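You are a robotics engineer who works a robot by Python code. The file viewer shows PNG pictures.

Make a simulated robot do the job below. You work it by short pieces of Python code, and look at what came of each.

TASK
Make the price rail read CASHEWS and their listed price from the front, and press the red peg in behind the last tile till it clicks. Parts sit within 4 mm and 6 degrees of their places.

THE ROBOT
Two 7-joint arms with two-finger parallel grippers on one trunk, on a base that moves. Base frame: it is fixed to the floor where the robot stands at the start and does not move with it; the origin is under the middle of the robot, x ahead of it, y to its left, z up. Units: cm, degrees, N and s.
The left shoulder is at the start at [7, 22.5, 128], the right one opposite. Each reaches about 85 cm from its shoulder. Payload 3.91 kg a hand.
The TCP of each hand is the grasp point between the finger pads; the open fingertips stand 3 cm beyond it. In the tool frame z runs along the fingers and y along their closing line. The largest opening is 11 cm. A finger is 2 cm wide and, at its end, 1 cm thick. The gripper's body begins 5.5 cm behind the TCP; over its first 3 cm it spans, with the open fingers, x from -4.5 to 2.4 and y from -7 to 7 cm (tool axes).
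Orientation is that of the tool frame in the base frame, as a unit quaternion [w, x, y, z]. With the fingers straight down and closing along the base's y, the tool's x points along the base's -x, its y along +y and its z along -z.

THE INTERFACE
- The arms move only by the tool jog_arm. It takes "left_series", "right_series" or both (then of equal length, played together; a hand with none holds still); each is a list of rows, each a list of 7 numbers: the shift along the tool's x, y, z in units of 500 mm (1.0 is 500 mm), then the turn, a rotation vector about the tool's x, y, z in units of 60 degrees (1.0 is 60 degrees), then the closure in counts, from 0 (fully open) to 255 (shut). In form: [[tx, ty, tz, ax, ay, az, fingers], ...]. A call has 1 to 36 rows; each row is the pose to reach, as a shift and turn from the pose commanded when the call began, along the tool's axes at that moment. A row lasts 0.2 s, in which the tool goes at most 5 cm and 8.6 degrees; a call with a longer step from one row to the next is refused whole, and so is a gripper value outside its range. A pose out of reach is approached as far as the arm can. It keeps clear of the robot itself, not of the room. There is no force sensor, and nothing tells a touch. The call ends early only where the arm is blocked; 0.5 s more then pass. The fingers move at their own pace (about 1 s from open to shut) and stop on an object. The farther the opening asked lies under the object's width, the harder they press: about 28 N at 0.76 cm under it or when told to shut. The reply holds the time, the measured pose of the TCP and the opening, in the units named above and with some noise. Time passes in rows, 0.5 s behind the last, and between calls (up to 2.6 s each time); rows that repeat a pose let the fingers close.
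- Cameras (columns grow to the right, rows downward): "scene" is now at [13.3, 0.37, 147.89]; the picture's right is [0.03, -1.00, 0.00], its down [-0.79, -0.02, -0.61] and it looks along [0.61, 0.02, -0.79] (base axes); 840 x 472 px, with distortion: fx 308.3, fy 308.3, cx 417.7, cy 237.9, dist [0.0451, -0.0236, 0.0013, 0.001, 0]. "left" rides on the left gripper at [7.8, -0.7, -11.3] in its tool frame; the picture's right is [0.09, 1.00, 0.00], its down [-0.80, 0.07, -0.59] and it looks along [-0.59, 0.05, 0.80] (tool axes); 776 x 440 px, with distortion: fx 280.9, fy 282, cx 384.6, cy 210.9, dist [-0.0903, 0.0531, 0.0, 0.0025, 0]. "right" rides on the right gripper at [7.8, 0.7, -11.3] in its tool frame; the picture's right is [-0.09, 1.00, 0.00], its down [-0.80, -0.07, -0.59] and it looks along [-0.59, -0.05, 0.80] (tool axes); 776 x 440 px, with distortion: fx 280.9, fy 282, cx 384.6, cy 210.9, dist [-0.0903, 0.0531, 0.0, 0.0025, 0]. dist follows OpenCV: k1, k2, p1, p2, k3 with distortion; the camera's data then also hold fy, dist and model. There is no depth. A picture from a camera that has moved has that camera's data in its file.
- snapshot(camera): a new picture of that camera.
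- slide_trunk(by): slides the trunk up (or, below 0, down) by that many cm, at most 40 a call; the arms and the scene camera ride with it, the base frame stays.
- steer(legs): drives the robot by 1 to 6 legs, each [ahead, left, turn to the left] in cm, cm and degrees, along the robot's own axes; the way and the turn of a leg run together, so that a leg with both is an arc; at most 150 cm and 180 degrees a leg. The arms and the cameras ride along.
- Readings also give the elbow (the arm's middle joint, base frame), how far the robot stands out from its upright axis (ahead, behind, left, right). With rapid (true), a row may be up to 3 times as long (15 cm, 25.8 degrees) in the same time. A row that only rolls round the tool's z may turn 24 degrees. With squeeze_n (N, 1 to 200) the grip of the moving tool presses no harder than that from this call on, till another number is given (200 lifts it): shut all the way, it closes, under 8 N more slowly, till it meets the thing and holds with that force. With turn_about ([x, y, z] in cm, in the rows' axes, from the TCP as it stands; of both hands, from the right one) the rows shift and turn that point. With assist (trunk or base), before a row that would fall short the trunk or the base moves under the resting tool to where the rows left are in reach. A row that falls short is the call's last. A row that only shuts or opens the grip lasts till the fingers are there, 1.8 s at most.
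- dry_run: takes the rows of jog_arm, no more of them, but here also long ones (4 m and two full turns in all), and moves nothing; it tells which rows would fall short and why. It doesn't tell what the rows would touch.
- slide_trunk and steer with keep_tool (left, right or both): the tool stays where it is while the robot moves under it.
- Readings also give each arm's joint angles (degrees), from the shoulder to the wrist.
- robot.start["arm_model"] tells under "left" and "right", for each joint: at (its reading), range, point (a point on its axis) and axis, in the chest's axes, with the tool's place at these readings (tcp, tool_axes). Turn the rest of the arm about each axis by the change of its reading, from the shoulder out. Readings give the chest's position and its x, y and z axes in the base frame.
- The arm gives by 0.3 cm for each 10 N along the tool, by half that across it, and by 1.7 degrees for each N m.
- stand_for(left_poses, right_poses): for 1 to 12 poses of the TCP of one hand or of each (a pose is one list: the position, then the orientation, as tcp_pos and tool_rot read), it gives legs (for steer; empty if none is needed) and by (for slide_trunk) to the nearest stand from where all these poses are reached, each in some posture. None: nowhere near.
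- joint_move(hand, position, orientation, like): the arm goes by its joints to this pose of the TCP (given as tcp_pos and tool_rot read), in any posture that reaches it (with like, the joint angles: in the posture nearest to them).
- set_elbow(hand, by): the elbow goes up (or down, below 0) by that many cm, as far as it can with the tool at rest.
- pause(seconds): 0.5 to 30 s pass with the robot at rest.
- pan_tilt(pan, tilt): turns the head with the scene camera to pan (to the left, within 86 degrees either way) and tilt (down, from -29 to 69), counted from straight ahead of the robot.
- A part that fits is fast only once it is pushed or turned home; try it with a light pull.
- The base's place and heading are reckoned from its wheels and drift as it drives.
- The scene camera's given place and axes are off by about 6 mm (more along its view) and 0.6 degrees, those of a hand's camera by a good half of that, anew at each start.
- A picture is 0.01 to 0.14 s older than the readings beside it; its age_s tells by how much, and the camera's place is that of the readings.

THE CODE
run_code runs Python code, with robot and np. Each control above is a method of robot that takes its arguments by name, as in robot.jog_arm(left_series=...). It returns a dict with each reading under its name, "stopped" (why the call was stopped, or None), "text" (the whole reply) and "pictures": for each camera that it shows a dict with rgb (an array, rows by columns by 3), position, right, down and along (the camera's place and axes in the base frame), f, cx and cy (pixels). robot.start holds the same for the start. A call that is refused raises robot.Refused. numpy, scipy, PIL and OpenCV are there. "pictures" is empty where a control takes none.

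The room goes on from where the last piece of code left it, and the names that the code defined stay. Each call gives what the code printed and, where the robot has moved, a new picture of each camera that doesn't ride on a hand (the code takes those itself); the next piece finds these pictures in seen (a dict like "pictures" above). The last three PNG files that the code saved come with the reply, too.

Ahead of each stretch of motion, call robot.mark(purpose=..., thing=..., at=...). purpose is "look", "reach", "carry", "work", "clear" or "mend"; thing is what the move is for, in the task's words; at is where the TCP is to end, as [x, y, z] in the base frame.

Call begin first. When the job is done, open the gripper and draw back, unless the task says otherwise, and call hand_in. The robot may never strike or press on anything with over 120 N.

Request:
begin()

```text
The code runs in /workdir/runs/start0.
t: 0.0
left_tcp_pos: [38.99, 32.87, 110.79]
left_tool_rot: [0.0, 0.0, 1.0, -0.001]
left_width: 10.99
left_joint angles: [-16.5, 124.5, 19.6, 123.5, -70.2, 26.7, 139.2]
left_elbow: [13.69, 46.79, 144.09]
right_tcp_pos: [29.91, -6.77, 114.51]
right_tool_rot: [0.0, 0.0, 1.0, 0.0]
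right_width: 11.01
right_joint angles: [123.3, 30.9, -90.4, 134.0, -81.3, 31.9, -164.5]
right_elbow: [29.38, -36.06, 142.75]
trunk travel left (down, up): [-77.5, 16.5]
robot x, y, heading: [-0.11, -0.01, -0.2]
stands out: [44.1, 26.5, 55.1, 42.1]
chest position: [0.48, 0.24, 128.02]
chest axes: [[1.0, 0.0, -0.0031], [0.0, 1.0, -0.001], [0.0031, 0.001, 1.0]]
head pan, tilt: [1.6, 52.3]
at 0 s; pictures: scene
```

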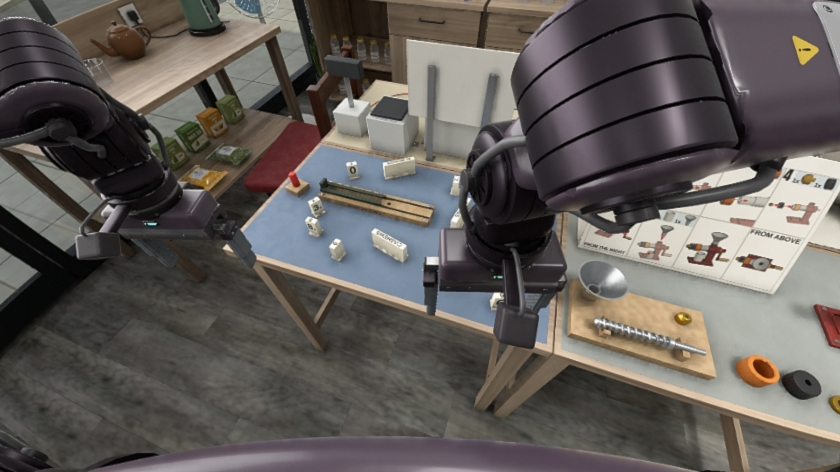

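```python
from PIL import Image
import cv2, json
print(robot.start.keys())
print(robot.start['arm_model'])
pics={}
for c in ['scene','left','right']:
    r=robot.snapshot(camera=c)
    p=r['pictures'][c]
    pics[c]=p
    print(c,{k:v for k,v in p.items() if k!='rgb'})
    im=Image.fromarray(p['rgb'])
    im=im.resize((im.width*2,im.height*2),Image.LANCZOS)
    im.save(f'{c}0.png')
print(r['text'])
```

```text
dict_keys(['stopped', 'text', 't', 'left_tcp_pos', 'left_tool_rot', 'left_width', 'left_joint angles', 'left_elbow', 'right_tcp_pos', 'right_tool_rot', 'right_width', 'right_joint angles', 'right_elbow', 'trunk travel left (down, up)', 'robot x, y, heading', 'stands out', 'chest position', 'chest axes', 'head pan, tilt', 'pictures', 'arm_model'])
{'left': {'at': [-16.48, 124.45, 19.59, 123.47, -70.2, 26.72, 139.23], 'range': [[-66.0, 170.0], [-23.0, 147.0], [-147.0, 147.0], [2.0, 144.0], [-84.0, 84.0], [-115.0, 115.0], [-172.0, 172.0]], 'point': [[6.6, 15.37, 0.06], [6.6, 22.37, 0.06], [8.03, 29.79, 4.96], [13.32, 46.71, 16.38], [35.52, 30.41, 8.76], [38.11, 32.62, 2.08], [38.14, 32.63, -3.42]], 'axis': [[0.0, -1.0, -0.001], [0.9598, 0.0003, -0.2806], [-0.1587, -0.8241, -0.5438], [0.1039, 0.5338, -0.8392], [-0.6739, -0.5828, -0.4541], [-0.653, 0.7573, -0.0028], [-0.0056, -0.0011, 1.0]], 'slides': [False, False, False, False, False, False, False], 'tcp': [38.21, 32.65, -16.92], 'tool_axes': [[-1.0, 0.0, -0.0056], [0.0, 1.0, 0.0011], [0.0056, 0.0011, -1.0]]}, 'right': {'at': [123.28, 30.9, -90.35, 133.96, -81.32, 31.91, -164.55], 'range': [[-66.0, 170.0], [-23.0, 147.0], [-147.0, 147.0], [2.0, 144.0], [-84.0, 84.0], [-115.0, 115.0], [-172.0, 172.0]], 'point': [[6.6, -15.63, 0.02], [6.6, -22.63, 0.02], [13.04, -27.26, 4.27], [28.93, -36.34, 14.75], [25.26, -8.12, 12.19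], [29.12, -7.05, 5.85], [29.15, -7.04, 0.35]], 'axis': [[0.0, -1.0, -0.001], [0.5514, 0.0009, -0.8342], [0.7158, -0.5141, 0.4726], [-0.5488, 0.0045, 0.836], [0.815, 0.2253, 0.5338], [-0.2667, 0.9638, 0.0004], [0.0058, 0.002, -1.0]], 'slides': [False, False, False, False, False, False, False], 'tcp': [29.23, -7.01, -13.15], 'tool_axes': [[-1.0, -0.0002, -0.0058], [-0.0003, 1.0, 0.002], [0.0058, 0.002, -1.0]]}}
scene {'position': array([ 13.3 ,   0.37, 147.89]), 'right': array([ 2.820e-02, -9.996e-01,  9.000e-04]), 'down': array([-0.7926, -0.0229, -0.6093]), 'along': array([ 0.6091,  0.0164, -0.7929]), 'f': 308.3, 'cx': 417.7, 'cy': 237.9, 'fy': 308.3, 'dist': array([ 0.0451, -0.0236,  0.0013,  0.001 ,  0.    ]), 'model': 'radial', 'age_s': 0.102}
left {'position': array([ 31.05,  32.18, 121.99]), 'right': array([-0.0885,  0.9961, -0.0016]), 'down': array([0.8019, 0.0722, 0.593 ]), 'along': array([ 0.5908,  0.0513, -0.8052]), 'f': 280.9, 'cx': 384.6, 'cy': 210.9, 'fy': 282.0, 'dist': array([-0.0903,  0.0531,  0.    ,  0.0025,  0.    ]), 'model': 'radial', 'age_s': 0.105}
right {'position': array([ 22.15,  -6.01, 125.96]), 'right': array([ 8.84e-02,  9.96e-01, -6.00e-04]), 'down': array([ 0.801 , -0.0707,  0.5945]), 'along': array([ 0.5922, -0.053 , -0.8041]), 'f': 280.9, 'cx': 384.6, 'cy': 210.9, 'fy': 282.0, 'dist': array([-0.0903,  0.0531,  0.    ,  0.0025,  0.    ]), 'model': 'radial', 'age_s': 0.102}
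taken
at 0 s; pictures: scene0.png, left0.png, right0.png
```

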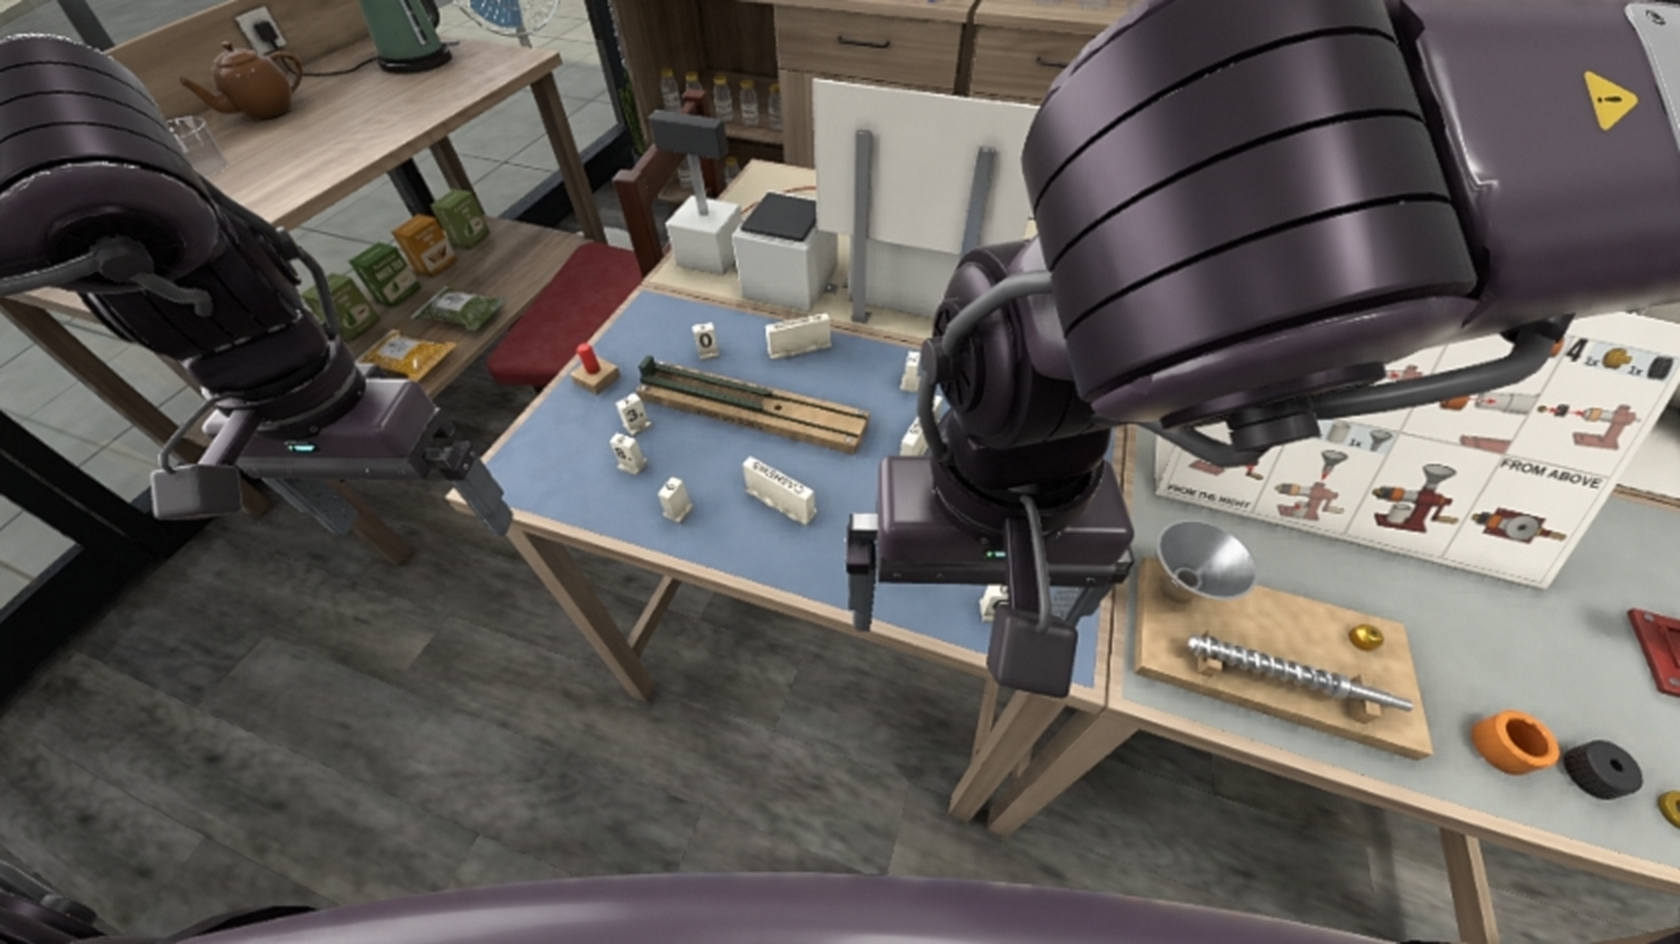

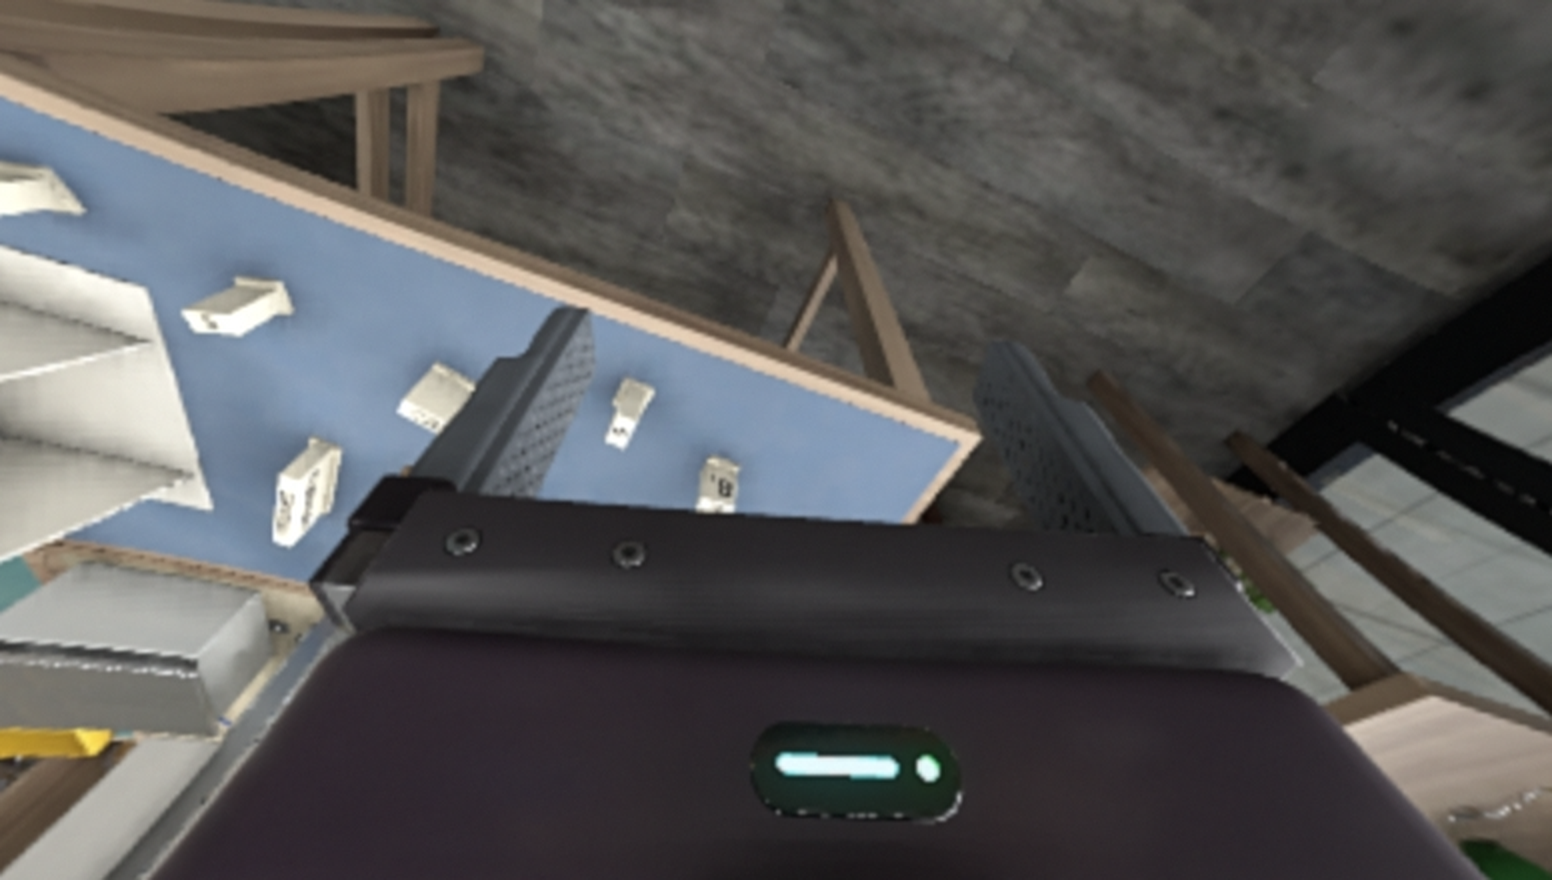

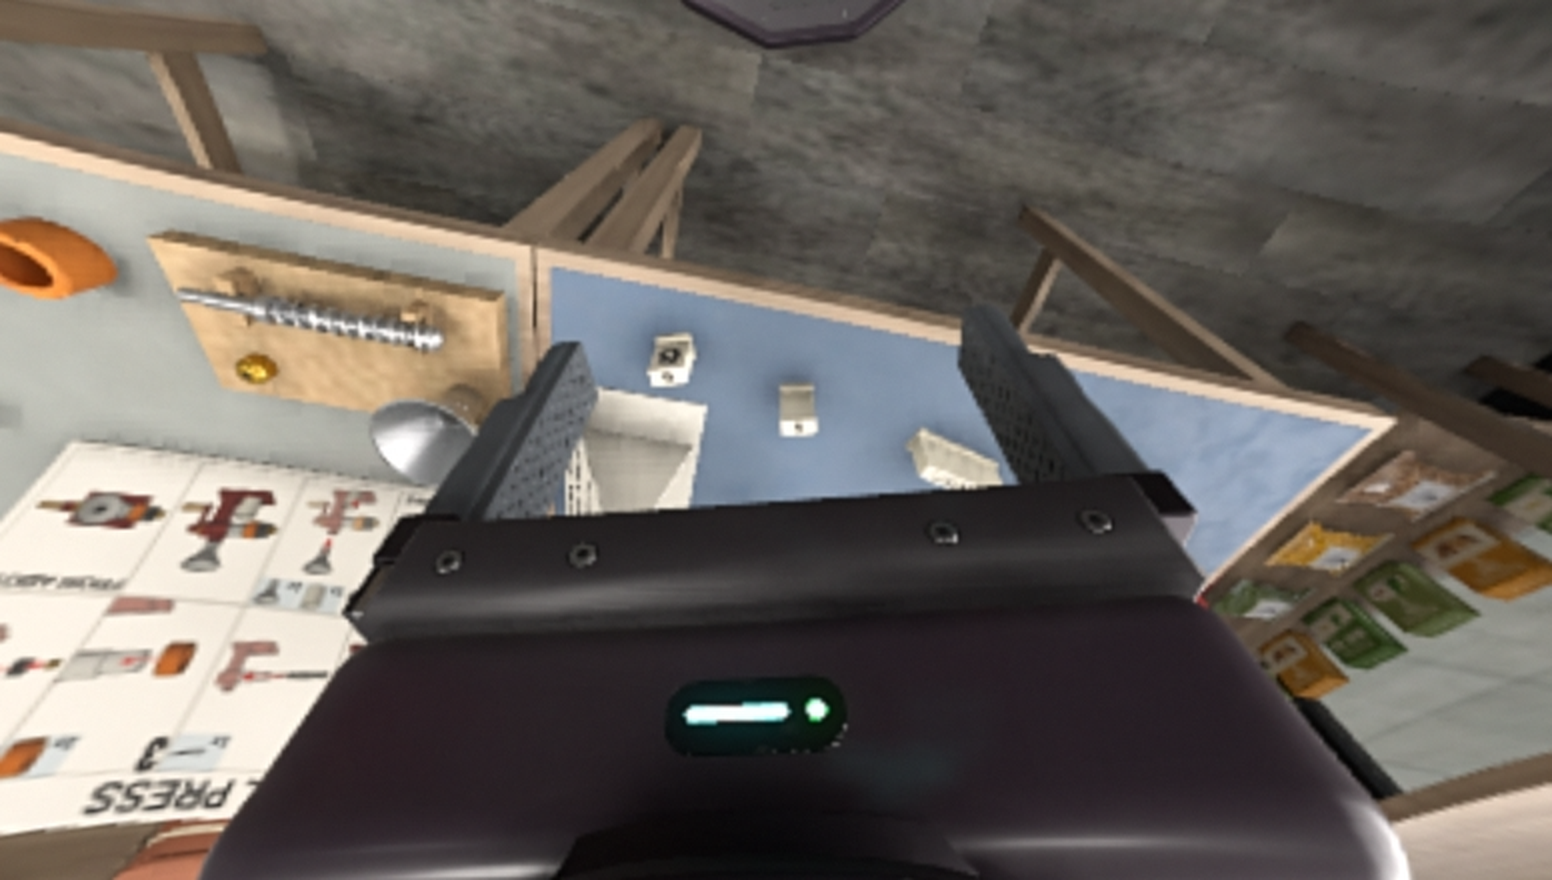

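```python
from scipy.spatial.transform import Rotation as Rot
np.set_printoptions(precision=2,suppress=True,linewidth=150)
def Kof(p): return np.array([[p['f'],0,p['cx']],[0,p.get('fy',p['f']),p['cy']],[0,0,1.]])
def Rof(p):
    M=np.array([p['right'],p['down'],p['along']],float)
    U,S,Vt=np.linalg.svd(M); return U@Vt
def ray(p,u,v):
    n=cv2.undistortPointsIter(np.array([[[u,v]]],float),Kof(p),np.array(p['dist'],float),None,None,(cv2.TERM_CRITERIA_COUNT|cv2.TERM_CRITERIA_EPS,50,1e-9))[0,0]
    d=Rof(p).T@np.array([n[0],n[1],1.]); return np.array(p['position'],float),d/np.linalg.norm(d)
def onz(p,u,v,z):
    o,d=ray(p,u,v); return o+d*(z-o[2])/d[2]
def proj(p,X):
    X=np.atleast_2d(np.array(X,float)); c=(X-np.array(p['position']))@Rof(p).T
    uv,_=cv2.projectPoints(c,np.zeros(3),np.zeros(3),Kof(p),np.array(p['dist'],float)); return uv[:,0]
def tri(obs):
    A=np.zeros((3,3));b=np.zeros(3);rs=[]
    for p,u,v in obs:
        o,d=ray(p,u,v);M=np.eye(3)-np.outer(d,d);A+=M;b+=M@o;rs.append((o,d))
    X=np.linalg.solve(A,b)
    return X,[round(float(np.linalg.norm(np.cross(X-o,d))),2) for o,d in rs]
def crop(p,box,s,name,grid=True,rot=False):
    from PIL import ImageDraw
    rgb=p['rgb'] if isinstance(p,dict) else p
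    x0,y0,x1,y1=box
    im=Image.fromarray(rgb).crop(box).resize(((x1-x0)*s,(y1-y0)*s),Image.BICUBIC)
    if rot: im=im.rotate(180)
    elif grid:
        d=ImageDraw.Draw(im); st=10 if s>=6 else 20
        for x in range((x0//st+1)*st,x1,st):
            X=(x-x0+0.5)*s; d.line([(X,0),(X,8)],fill=(255,255,0)); d.text((X+2,8),str(x),fill=(255,255,0))
        for y in range((y0//st+1)*st,y1,st):
            Y=(y-y0+0.5)*s; d.line([(0,Y),(8,Y)],fill=(255,255,0)); d.text((10,Y-5),str(y),fill=(255,255,0))
    im.save(name)
def avgsnap(c,n=4):
    ps=[robot.snapshot(camera=c)['pictures'][c] for i in range(n)]
    p=dict(ps[-1]); p['rgb']=np.mean([q['rgb'].astype(float) for q in ps],0).round().astype(np.uint8)
    for k in ['position','right','down','along']: p[k]=np.mean([q[k] for q in ps],0)
    return p
S0=avgsnap('scene',6);L0=avgsnap('left');R0=avgsnap('right')
print(tri([(S0,223.5,247.5),(L0,490,217),(R0,698,210.5)]))
print(tri([(S0,335.5,242),(L0,309,216)]))
crop(S0,(270,135,490,285),7,'a.png')
```

```text
(array([60.58, 53.93, 80.9 ]), [0.75, 0.47, 0.29])
(array([59.4 , 22.29, 85.83]), [0.25, 0.25])
at 0 s; pictures: a.png
```

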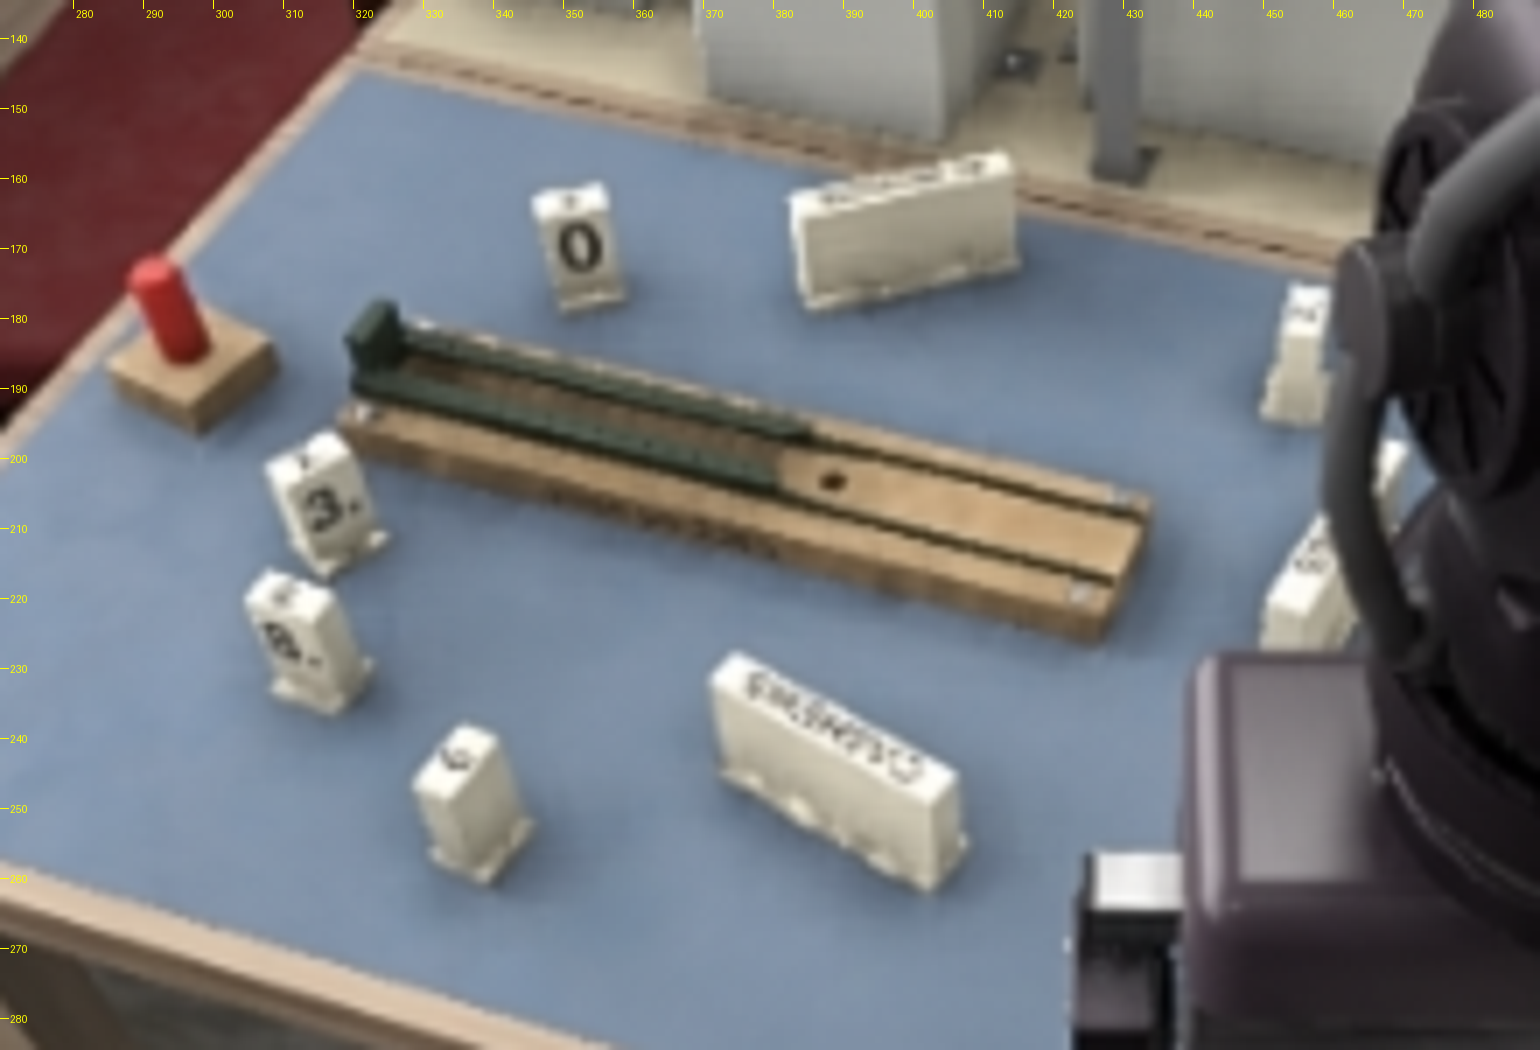

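```python
ZT=81
def c7(x,y): return (270+x/7-0.5,135+y/7-0.5)
for n,(u,v),z in [('FL',(223.5,247.5),81),('FR',(553,353),81),('BL',(320,142),81),('rail FL',c7(338,432),81),('rail FR',c7(1100,645),81),('rail FR top',c7(1105,615),82.5),('rail BR top',c7(1155,495),82.5),('hole',c7(832,481),82.5),
   ('peg top',c7(152,270),87),('cash top1',c7(725,668),86),('cash top2',c7(940,780),86),('6',c7(455,760),86),('8.',c7(288,595),86),('3.',c7(308,458),86),('0',c7(570,200),86)]:
    print(n,onz(S0,u,v,z))
print(tri([(S0,553,353),(R0,267,123)]))
crop(R0,(250,130,520,270),6,'a.png',rot=True)
crop(L0,(0,60,400,300),4,'b.png',rot=True)
crop(S0,(420,140,600,360),5,'c.png')
```

```text
FL [60.06 52.92 81.  ]
FR [ 35.   -27.55  81.  ]
BL [106.81  37.81  81.  ]
rail FL [79.79 32.56 81.  ]
rail FR [68.75 -0.65 81.  ]
rail FR top [69.06 -0.81 82.5 ]
rail BR top [75.67 -2.82 82.5 ]
hole [76.08 10.67 82.5 ]
peg top [83.1  39.57 87.  ]
cash top1 [63.11 13.24 86.  ]
cash top2 [58.23  5.03 86.  ]
6 [58.63 22.34 86.  ]
8. [66.17 30.09 86.  ]
3. [73.34 31.02 86.  ]
0 [89.49 23.17 86.  ]
(array([ 41.82, -36.27,  60.23]), [0.09, 0.09])
at 0 s; pictures: a.png, b.png, c.png
```

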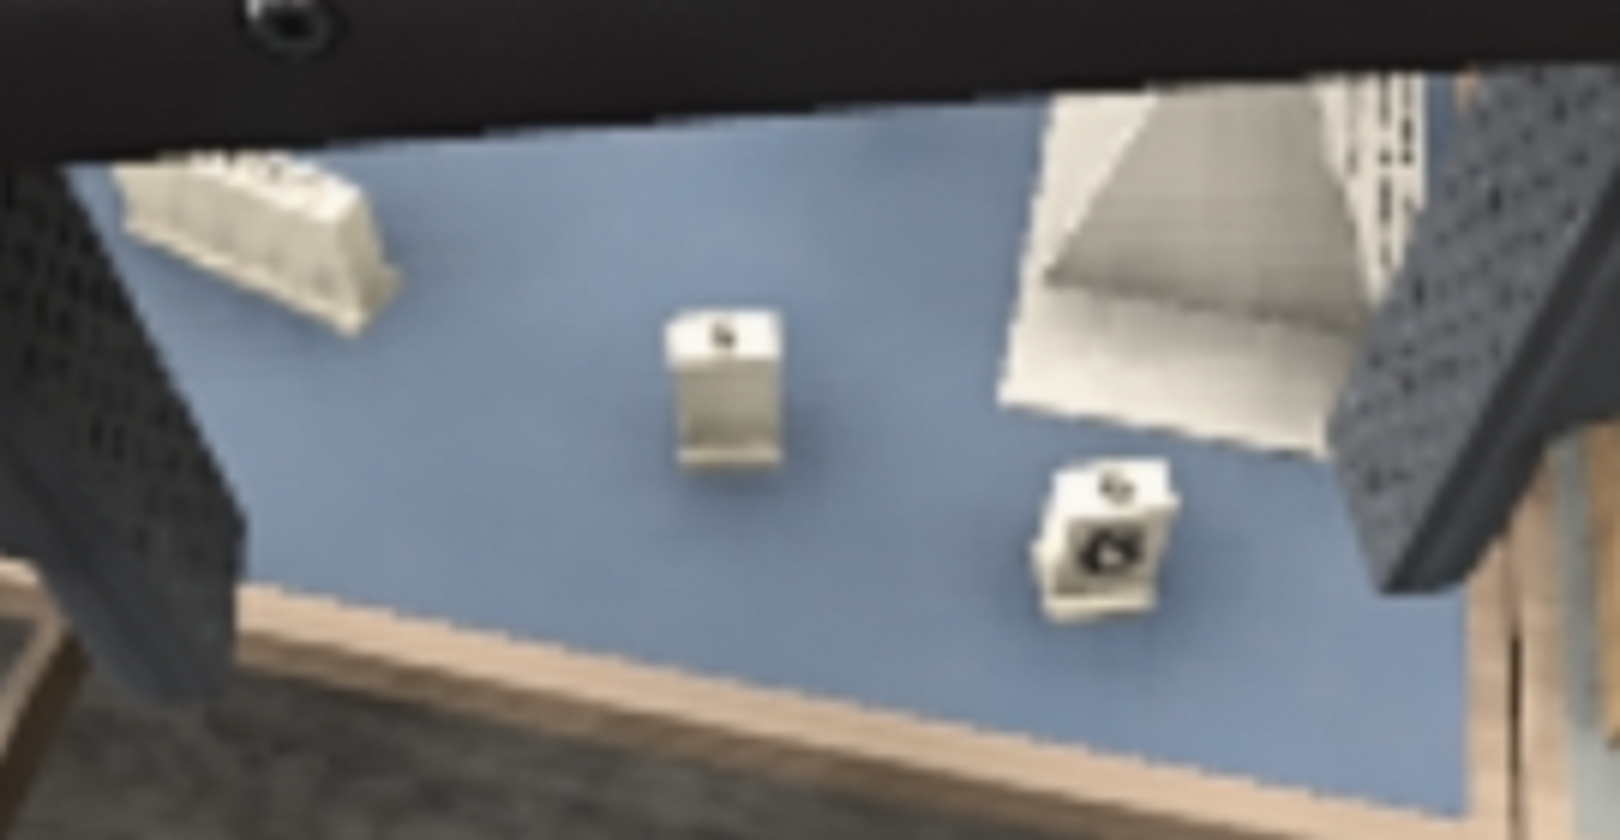

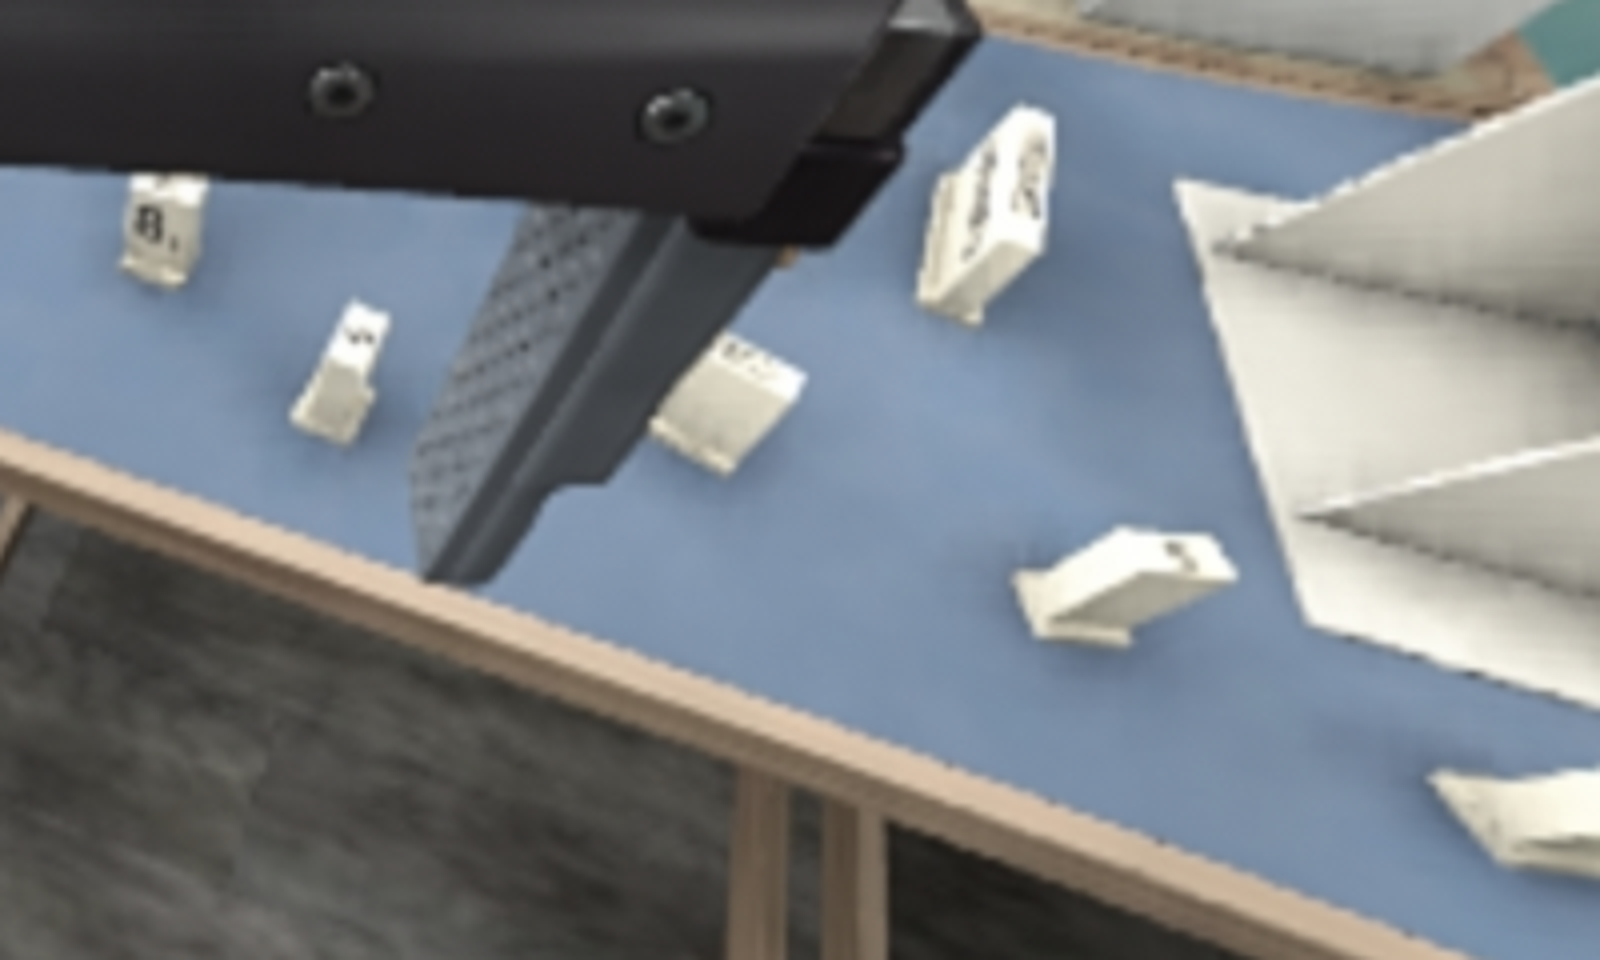

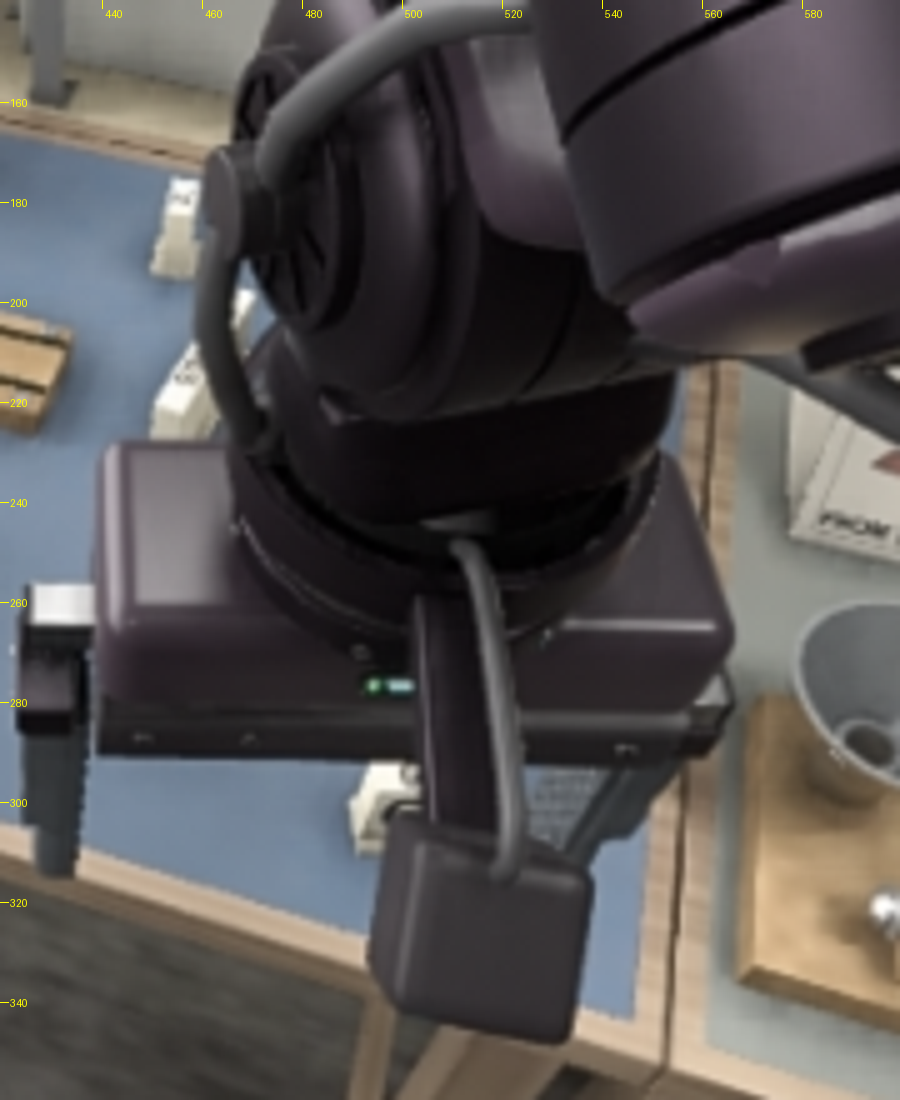

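```python
X,e=tri([(R0,353.3,203.3),(L0,72.5,143.75)]);print(X,e)
print('near-left',onz(R0,353,203,81.2),onz(L0,72.5,143.75,81.2),'near right',onz(R0,298,194,81.2),'far-left',onz(L0,106,255,81.2))
print('5?',onz(R0,520-725/6,270-335/6,86),onz(L0,400-1178/4,300-553/4,86),tri([(R0,520-725/6-.5,270-335/6-.5),(L0,400-1178/4-.5,300-553/4-.5)]))
AM=robot.start['arm_model']
def q2R(q): return Rot.from_quat([q[1],q[2],q[3],q[0]]).as_matrix()
def R2q(R):
    q=Rot.from_matrix(R).as_quat(); return [float(q[3]),float(q[0]),float(q[1]),float(q[2])]
def fk(h,q,full=False):
    m=AM[h];R=np.eye(3);t=np.zeros(3);pts=[];axs=[]
    for i in range(7):
        a=np.array(m['axis'][i]);a=a/np.linalg.norm(a);p=np.array(m['point'][i])
        pts.append(R@p+t);axs.append(R@a)
        Ri=Rot.from_rotvec(a*np.radians(q[i]-m['at'][i])).as_matrix()
        t=t+R@(p-Ri@p);R=R@Ri
    P=R@np.array(m['tcp'])+t;RR=R@np.array(m['tool_axes']).T
    return (P,RR,np.array(pts),np.array(axs)) if full else (P,RR)
def Rdown(yaw): return Rot.from_euler('z',yaw,degrees=True).as_matrix()@np.diag([-1.,1,-1])
from scipy.optimize import least_squares
def ik(h,P,R,q0,chest=None,w=0.01):
    # P,R in base frame; chest=(pos,Rc)
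    cp,Rc=chest
    Pl=Rc.T@(np.array(P)-cp);Rl=Rc.T@R
    lo,hi=np.array(AM[h]['range']).T
    def f(q):
        p,r=fk(h,q);return np.r_[p-Pl,Rot.from_matrix(r@Rl.T).as_rotvec()*40,w*(q-q0)]
    s=least_squares(f,np.clip(q0,lo+2.1,hi-2.1),bounds=(lo+2,hi-2))
    return s.x,np.linalg.norm(s.fun[:6])
for h in ['left','right']:
    P,R,pts,ax=fk(h,np.zeros(7),True);print(h,P,R,pts,ax,sep='\n')
st=robot.start
ch=(np.array(st['chest position']),np.array(st['chest axes']).T)
for yaw in [0,-45,-90,-135,180,135,90,45]:
    print(yaw,ik('right',[38,-42,112],Rdown(yaw),np.array(st['right_joint angles']),ch))
```

```text
[ 52.06 -14.68  82.01] [0.11, 0.11]
near-left [ 52.68 -14.92  81.2 ] [ 52.36 -15.54  81.2 ] near right [ 49.65 -25.15  81.2 ] far-left [ 77.97 -23.74  81.2 ]
5? [52.53 -6.12 86.  ] [52.26 -7.14 86.  ] (array([51.68, -6.19, 86.91]), [0.03, 0.03])
left
[  6.86  22.46 -84.94]
[[-1. -0.  0.]
 [-0.  1.  0.]
 [-0.  0. -1.]]
[[  6.6   15.37   0.06]
 [  6.6   22.37   0.06]
 [  6.63  22.38  -8.95]
 [  8.69  22.41 -29.93]
 [  6.78  22.43 -58.44]
 [  6.81  22.44 -65.94]
 [  6.82  22.44 -71.44]]
[[ 0. -1. -0.]
 [ 1.  0.  0.]
 [-0. -0.  1.]
 [ 0. -1. -0.]
 [ 1.  0.  0.]
 [ 0. -1. -0.]
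 [-0. -0.  1.]]
right
[  6.88 -22.56 -84.99]
[[-1. -0.  0.]
 [ 0.  1.  0.]
 [-0.  0. -1.]]
[[  6.6  -15.63   0.02]
 [  6.61 -22.63   0.01]
 [  6.63 -22.63  -8.99]
 [  8.7  -22.61 -29.98]
 [  6.79 -22.59 -58.49]
 [  6.81 -22.58 -65.99]
 [  6.83 -22.57 -71.49]]
[[ 0. -1. -0.]
 [-1.  0. -0.]
 [ 0.  0. -1.]
 [ 0. -1. -0.]
 [-1. -0. -0.]
 [ 0. -1. -0.]
 [ 0.  0. -1.]]
0 (array([ 155.58,   35.47, -145.  ,  142.  ,  -61.05,   20.18, -170.  ]), np.float64(23.806589404533057))
-45 (array([ 151.72,   63.21, -145.  ,  123.6 ,  -82.  ,   17.62, -170.  ]), np.float64(10.564411568996189))
-90 (array([ 145.83,   67.13, -145.  ,  107.09,  -82.  ,   17.54, -148.44]), np.float64(6.521810839019078))
-135 (array([ 145.83,   67.13, -145.  ,  107.07,  -82.  ,   17.55, -103.47]), np.float64(6.519581887588362))
180 (array([ 145.82,   67.14, -145.  ,  107.04,  -82.  ,   17.55,  -58.51]), np.float64(6.517835438698066))
135 (array([ 168.  ,   60.06, -116.72,  142.  ,   82.  ,  113.  , -158.66]), np.float64(42.32837403994832))
90 (array([ 168.  ,  -21.  , -103.42,  142.  ,  -25.43,   29.95, -170.  ]), np.float64(50.3703505199266))
45 (array([ 168.  ,  -21.  , -145.  ,  142.  ,  -10.98,   20.33, -170.  ]), np.float64(35.473217263887996))
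at 0 s; pictures: none, as the robot has not moved
```

```python
from scipy.spatial.transform import Slerp
def state():
    return robot.snapshot(camera='scene')
def pose(h,r=None,n=1):
    rs=[r] if r is not None else [state() for i in range(n)]
    P=np.mean([x[h+'_tcp_pos'] for x in rs],0)
    R=Rot.from_matrix([q2R(x[h+'_tool_rot']) for x in rs]).mean().as_matrix()
    return P,R
def torow(P0,R0_,P,R,g):
    return [float(x) for x in np.r_[R0_.T@(np.array(P)-P0)/50,np.degrees(Rot.from_matrix(R0_.T@R).as_rotvec())/60]]+[float(g)]
def Rt(yaw,pitch=0):  # pitch>0: fingers lean towards the side the camera looks to
    return Rdown(yaw)@Rot.from_euler('y',-pitch,degrees=True).as_matrix()
print(Rt(0,30))
r=state();P0,Q0=pose('right',r)
print(onz(R0,385,22,30),onz(R0,385,22,20))
print('grinder card',onz(S0,578,247,81),onz(S0,772,293,81))
for P,yaw,pit in [([40,-40,110],35,28),([40,-40,110],0,30),([36,-36,112],10,30),([36,-40,110],45,30)]:
    d=robot.dry_run(right_series=[torow(P0,Q0,P,Rt(yaw,pit),0)])
    print(P,yaw,pit,d['text'])
    print(ik('right',P,Rt(yaw,pit),np.array([0,30,0,110,0,-60,0.]),ch))
```

```text
[[-0.87  0.    0.5 ]
 [ 0.    1.    0.  ]
 [-0.5   0.   -0.87]]
Traceback (most recent call last):
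  File "code5", line 15, in <module>
    r=state();P0,Q0=pose('right',r)
                    ~~~~^^^^^^^^^^^
  File "code5", line 7, in pose
    P=np.mean([x[h+'_tcp_pos'] for x in rs],0)
               ~^^^^^^^^^^^^^^
KeyError: 'right_tcp_pos'
at 0 s; pictures: none, as the robot has not moved
```

```python
print(r.keys())
last=robot.start
def pose(h,r=None):
    r=r or last
    return np.array(r[h+'_tcp_pos'],float),q2R(r[h+'_tool_rot'])
P0,Q0=pose('right')
print(onz(R0,385,22,30),onz(R0,385,22,20))
print('grinder card',onz(S0,578,247,81),onz(S0,772,293,81))
for P,yaw,pit in [([40,-40,110],35,28),([40,-40,110],0,30),([36,-36,112],10,30),([36,-40,110],45,30)]:
    d=robot.dry_run(right_series=[torow(P0,Q0,P,Rt(yaw,pit),0)])
    print(P,yaw,pit,d['text'],d.keys())
    print(ik('right',P,Rt(yaw,pit),np.array([0,30,0,110,0,-60,0.]),ch))
```

```text
dict_keys(['stopped', 'text', 'taken', 'pictures'])
[25.19 -6.32 30.  ] [25.5  -6.35 20.  ]
grinder card [ 62.91 -40.74  81.  ] [ 50.82 -82.42  81.  ]
[40, -40, 110] 35 28 right hand would fall short: row 1 (row 1: joint 1, 4, 7 at its end (1 is at the shoulder); short by 28.7 cm and 36.0 degrees; another posture of the arm reaches the last pose; with assist the robot looks for a place from which the rows are in reach) dict_keys(['stopped', 'text', 'right hand would fall short', 'pictures'])
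(array([  19.52,  -19.53,   46.02,  127.69,    0.12, -113.  ,  -79.04]), np.float64(9.859506806483902))
[40, -40, 110] 0 30 right hand would fall short: row 1 (row 1: joint 4, 7 at its end (1 is at the shoulder); short by 25.9 cm and 23.0 degrees; another posture of the arm reaches the last pose; with assist the robot looks for a place from which the rows are in reach) dict_keys(['stopped', 'text', 'right hand would fall short', 'pictures'])
(array([  14.27,  -12.97,   39.77,  135.83,    0.93, -113.  ,  -42.33]), np.float64(2.7548973138014183))
[36, -36, 112] 10 30 right hand would fall short: row 1 (row 1: joint 4, 7 at its end (1 is at the shoulder); short by 22.9 cm and 24.0 degrees; another posture of the arm reaches the last pose; with assist the robot looks for a place from which the rows are in reach) dict_keys(['stopped', 'text', 'right hand would fall short', 'pictures'])
(array([  10.07,  -20.72,   37.97,  142.  ,    0.83, -113.  ,  -51.72]), np.float64(6.144976300096613))
[36, -40, 110] 45 30 right hand would fall short: row 1 (row 1: joint 1, 4, 7 at its end (1 is at the shoulder); short by 28.3 cm and 44.0 degrees; another posture of the arm reaches the last pose; with assist the robot looks for a place from which the rows are in reach) dict_keys(['stopped', 'text', 'right hand would fall short', 'pictures'])
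(array([  11.53,  -21.  ,   42.93,  132.12,   11.73, -113.  ,  -96.78]), np.float64(13.1255707507916))
at 0 s; pictures: scene
```

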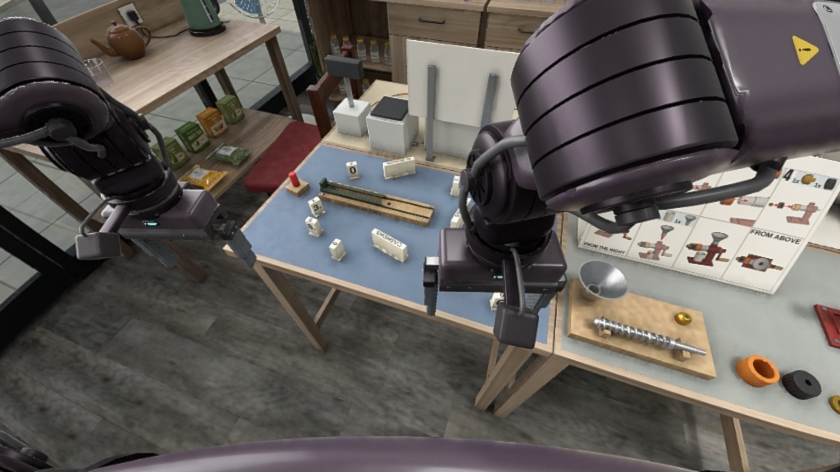

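```python
def rodr(a,t):
    K=np.array([[0,-a[2],a[1]],[a[2],0,-a[0]],[-a[1],a[0],0]]);return np.eye(3)+np.sin(t)*K+(1-np.cos(t))*K@K
_M={h:(np.array([np.array(a)/np.linalg.norm(a) for a in AM[h]['axis']]),np.array(AM[h]['point']),np.array(AM[h]['at']),np.array(AM[h]['tcp']),np.array(AM[h]['tool_axes']).T) for h in AM}
def fk(h,q,full=False):
    A,Pn,at,tc,ta=_M[h];R=np.eye(3);t=np.zeros(3);pts=[];axs=[]
    for i in range(7):
        pts.append(R@Pn[i]+t);axs.append(R@A[i])
        Ri=rodr(A[i],np.radians(q[i]-at[i]));t=t+R@(Pn[i]-Ri@Pn[i]);R=R@Ri
    P=R@tc+t;RR=R@ta
    return (P,RR,np.array(pts),np.array(axs)) if full else (P,RR)
def margin(h,q):
    lo,hi=np.array(AM[h]['range']).T;return np.minimum(q-lo,hi-q)
def iks(h,P,R,ch,n=20,seed=0):
    rng=np.random.default_rng(seed);lo,hi=np.array(AM[h]['range']).T;out=[]
    for i in range(n):
        q,e=ik(h,P,R,rng.uniform(lo,hi),ch,w=0.001)
        if e<0.2: out.append(q)
    out.sort(key=lambda q:-margin(h,q).min());return out
import time;t=time.time()
for P,yaw,pit in [([40,-40,108],35,25),([42,-42,106],30,20),([40,-40,110],0,30),([45,-45,108],45,15)]:
    print(P,yaw,pit)
    for q in iks('right',P,Rt(yaw,pit),ch)[:5]:
        print('  ',q,margin('right',q).min().round(),ch[0]+fk('right',q,True)[2][3])
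print(time.time()-t)
```

```text
[40, -40, 108] 35 25
   [ 37.5  111.   -41.43 122.11 -53.98  18.03  81.74] 22.0 [  2.45 -50.87 136.45]
   [ 20.81 121.25 -34.27 123.37 -38.77  22.01  86.97] 21.0 [  3.39 -48.63 142.23]
   [  2.26 140.22 -34.43 124.62  -9.98  25.77  97.73] 7.0 [  7.78 -42.46 150.39]
   [ 119.64  102.09 -106.84  119.1   -79.54    7.8    74.63] 4.0 [  3.53 -52.11 125.31]
   [168.    23.77 140.16 124.47  16.44  25.31 107.87] 2.0 [ 14.09 -35.68 154.07]
[42, -42, 106] 30 20
   [ 10.52 114.62 -23.31 116.46 -47.77  18.11  88.54] 28.0 [  6.7  -49.99 139.92]
   [ 43.84  98.49 -42.82 113.92 -68.88   9.79  80.93] 15.0 [  5.99 -52.26 131.24]
   [ -5.69 136.84 -27.05 118.52 -16.84  24.27 101.41] 10.0 [ 10.89 -43.58 149.  ]
   [ 123.7    95.92 -115.48  112.36  -79.18    4.37   77.95] 5.0 [  6.48 -52.41 126.57]
   [114.79  -9.29 107.36 111.92  82.     2.72 140.16] 2.0 [ 34.45 -19.45 140.13]
[40, -40, 110] 0 30
   [ 41.31 115.59 -41.59 133.45 -52.33   0.26 121.57] 11.0 [  0.41 -50.02 137.81]
   [ 27.28 124.69 -35.04 134.19 -40.24   2.97 125.06] 10.0 [  1.09 -47.71 143.08]
   [ 10.16 142.68 -33.05 135.07 -17.13   6.13 132.3 ] 4.0 [  4.57 -41.46 151.13]
   [127.77 -18.78 109.76 131.85  72.18  -5.78 159.11] 4.0 [ 30.37 -14.54 145.35]
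   [ 119.54  105.1  -102.83  131.09  -79.84   -8.59  115.2 ] 4.0 [  2.14 -51.85 124.68]
[45, -45, 108] 45 15
   [-11.22 112.22   2.38 100.61 -61.78  26.35  66.37] 22.0 [ 11.23 -50.13 138.83]
   [-11.77 129.5  -13.03 104.05 -36.38  35.21  78.44] 18.0 [ 12.75 -45.83 145.97]
   [-15.12 139.64 -20.36 105.35 -19.1   38.18  87.19] 7.0 [ 14.67 -42.36 149.18]
   [ 142.22   82.33 -137.14   96.75  -81.2    14.63   58.87] 3.0 [ 11.5  -51.94 131.35]
   [ 138.25   82.81 -132.54   96.58  -82.     14.04   58.62] 2.0 [ 11.55 -51.97 131.01]
7.423984527587891
at 0 s; pictures: none, as the robot has not moved
```

```python
th=np.radians(-17.5);U=np.array([np.cos(th),np.sin(th),0]);V=np.array([-np.sin(th),np.cos(th),0]);Z=np.array([0,0,1.])
def T(u,v,z): return U*u+V*v+Z*z
def uvz(X): X=np.array(X);return np.array([X@U,X@V,X[...,2]]).T
def onplane(p,u,v,n,c):
    o,d=ray(p,u,v);return o+d*(c-o@n)/(d@n)
def a6(x,y): return (520-x/6-.5,270-y/6-.5)
g0=onz(R0,*a6(1045,275),81.3);print(uvz(g0),uvz(onz(R0,*a6(1370,330),81.3)))
for xy in [(1160,95),(1310,85)]: print(uvz(onplane(R0,*a6(*xy),U,g0@U)))
for xy in [(1000,400),(1330,455)]: print(uvz(onz(R0,*a6(*xy),81.3)))
print(uvz(onz(L0,106,255,81.3)))
# hand camera model in tool frame
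def campose(h,P,R,p0={'left':L0,'right':R0}):
    sg=1 if h=='right' else -1
    rt=np.array([-0.09*sg,1,0]);dn=np.array([-0.8,-0.07*sg,-0.59]);al=np.array([-0.59,-0.05*sg,0.8])
    p={k:p0[h][k] for k in ['f','fy','cx','cy','dist']}
    p.update(position=P+R@np.array([7.8,0.7*sg,-11.3]),right=R@rt,down=R@dn,along=R@al);return p
```

```text
[60.09  0.84 81.3 ] [ 60.14 -10.24  81.3 ]
[60.09 -1.6  90.42]
[60.09 -5.75 91.76]
[54.62  1.57 81.3 ]
[54.78 -9.07 81.3 ]
[81.35  0.9  81.3 ]
at 0 s; pictures: none, as the robot has not moved
```

```python
from scipy.optimize import minimize
cardC=T(68,-6.5,90.5);cardN=T(0,-0.92,0.39)
cardP=np.array([T(54.6,-10,81.5),T(81.4,-10,81.5),T(81.4,-2.4,100),T(54.6,-2.4,100)])
q0=np.array(st['right_joint angles'])
def lookcost(q,q0=q0,pr=False):
    p,R,pts,ax=fk('right',q,True);P=ch[0]+ch[1]@p;R=ch[1]@R
    cam=campose('right',P,R);d=cam['position']-cardC;dist=np.linalg.norm(d);cs=d@cardN/dist
    c=(cardP-cam['position'])@Rof(cam).T;uv=c[:,:2]/np.maximum(c[:,2:],1)*281+[384,211]
    pen=np.sum(np.maximum(0,uv[:,1]-175)**2)+np.sum(np.maximum(0,10-uv[:,1])**2)+np.sum(np.maximum(0,np.abs(uv[:,0]-384)-200)**2)
    m=margin('right',q)
    cost=np.sum(((q-q0)/100)**2*[1,1,1,1,.5,.5,.3])+pen*0.002+max(0,0.8-cs)**2*200+max(0,dist-44)**2*0.05+max(0,105-P[2])**2*0.3+np.sum(np.maximum(0,10-m)**2)*0.03
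    if pr: print(q,'P',P,uvz(P),'z',R[:,2],'x',R[:,0],'dist',round(dist),round(cs,2),'cost',round(cost,2),'elbow',ch[0]+pts[3],uv.round().tolist())
    return cost
rng=np.random.default_rng(1);res=[]
for i in range(8):
    s=minimize(lookcost,q0+rng.normal(0,35,7)*(i>0),method='L-BFGS-B',bounds=AM['right']['range']);res.append((s.fun,s.x))
res.sort(key=lambda x:x[0])
for f,q in res[:6]: lookcost(q,pr=True)
```

```text
[ 109.41   85.38 -103.98   84.64  -72.31   43.01 -157.06] P [ 48.31 -42.11 111.9 ] [ 58.74 -25.63 111.9 ] z [ 0.3   0.66 -0.68] x [0.12 0.68 0.72] dist 42 0.8 cost 0.59 elbow [ 11.34 -52.13 129.01] [[342.0, 149.0], [500.0, 144.0], [568.0, 10.0], [323.0, 10.0]]
[ 109.41   85.38 -103.98   84.64  -72.31   43.01 -157.07] P [ 48.31 -42.11 111.9 ] [ 58.74 -25.63 111.9 ] z [ 0.3   0.66 -0.68] x [0.12 0.68 0.72] dist 42 0.8 cost 0.59 elbow [ 11.33 -52.13 129.01] [[342.0, 149.0], [500.0, 144.0], [569.0, 10.0], [323.0, 10.0]]
[ 109.41   85.38 -103.98   84.64  -72.31   43.01 -157.07] P [ 48.31 -42.11 111.9 ] [ 58.74 -25.63 111.9 ] z [ 0.3   0.66 -0.68] x [0.12 0.68 0.72] dist 42 0.8 cost 0.59 elbow [ 11.33 -52.13 129.01] [[342.0, 149.0], [500.0, 144.0], [568.0, 10.0], [323.0, 10.0]]
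[ 109.41   85.37 -103.99   84.63  -72.3    43.01 -157.07] P [ 48.31 -42.11 111.89] [ 58.74 -25.63 111.89] z [ 0.3   0.67 -0.68] x [0.12 0.68 0.72] dist 42 0.8 cost 0.59 elbow [ 11.34 -52.13 129.01] [[342.0, 149.0], [500.0, 144.0], [569.0, 10.0], [323.0, 10.0]]
[166.72  82.5  143.85  67.57 -75.19 108.95  12.6 ] P [ 29.53 -51.21 104.32] [ 43.56 -39.96 104.32] z [ 0.4   0.91 -0.13] x [-0.63  0.17 -0.76] dist 55 0.81 cost 18.09 elbow [  9.27 -52.28 130.31] [[238.0, 7.0], [174.0, 140.0], [280.0, 188.0], [358.0, 100.0]]
[ 134.01   -0.1  -147.    144.    -80.59  -33.5  -169.52] P [ 41.97 -24.75 108.04] [ 47.47 -10.99 108.04] z [ 0.77 -0.4  -0.49] x [-0.61 -0.7  -0.38] dist 40 0.4 cost 43.44 elbow [ 29.75 -21.27 147.75] [[594.0, -2.0], [438.0, 77.0], [383.0, 178.0], [483.0, 203.0]]
at 0 s; pictures: none, as the robot has not moved
```

```python
def lookcost(q,q0=q0,pr=False):
    p,R,pts,ax=fk('right',q,True);P=ch[0]+ch[1]@p;R=ch[1]@R
    cam=campose('right',P,R);d=cam['position']-cardC;dist=np.linalg.norm(d);cs=d@cardN/dist
    c=(cardP-cam['position'])@Rof(cam).T;uv=c[:,:2]/np.maximum(c[:,2:],1)*281+[384,211]
    pen=np.sum(np.maximum(0,uv[:,1]-190)**2)+np.sum(np.maximum(0,45-uv[:,1])**2)+np.sum(np.maximum(0,np.abs(uv[:,0]-384)-130)**2)
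    m=margin('right',q)
    cost=np.sum(((q-q0)/100)**2*[1,1,1,1,.5,.5,.3])+pen*0.002+max(0,0.8-cs)**2*200+max(0,dist-46)**2*0.05+max(0,105-P[2])**2*0.3+np.sum(np.maximum(0,12-m)**2)*0.03
    if pr: print(q,'P',P,uvz(P),'z',R[:,2],'x',R[:,0],'dist',round(dist),round(cs,2),'cost',round(cost,2),'elbow',ch[0]+pts[3],uv.round().tolist());return P,R
    return cost
s=minimize(lookcost,res[0][1],method='L-BFGS-B',bounds=AM['right']['range']);PL,RL=lookcost(s.x,pr=True)
def seg(Pa,Ra,Pb,Rb,vmax=4.2,wmax=7.5,n=None):
    # eased straight segment -> list of (P,R)
    Pa=np.array(Pa,float);Pb=np.array(Pb,float)
    rv=Rot.from_matrix(Rb@Ra.T).as_rotvec();L=max(np.linalg.norm(Pb-Pa)/vmax,np.degrees(np.linalg.norm(rv))/wmax)
    n=n or max(2,int(np.ceil(L+2)))
    w=np.minimum(np.minimum(np.arange(1,n+1),np.arange(n,0,-1))/3.,1);s=np.cumsum(w)/w.sum()
    return [(Pa+(Pb-Pa)*t,Rot.from_rotvec(rv*t).as_matrix()@Ra) for t in s]
P0,Q0=pose('right')
path=seg(P0,Q0,PL,RL);rows=[torow(P0,Q0,P,R,0) for P,R in path]
print(len(rows),robot.dry_run(right_series=rows)['text'])
```

```text
[ 111.14   86.75 -102.23   84.03  -70.4    44.23 -155.27] P [ 49.39 -42.96 114.8 ] [ 60.03 -26.12 114.8 ] z [ 0.38  0.68 -0.63] x [0.1  0.65 0.75] dist 45 0.8 cost 0.61 elbow [ 10.63 -52.23 128.94] [[321.0, 168.0], [467.0, 159.0], [514.0, 45.0], [301.0, 45.0]]
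18 every row is in reach
at 0 s; pictures: scene
```

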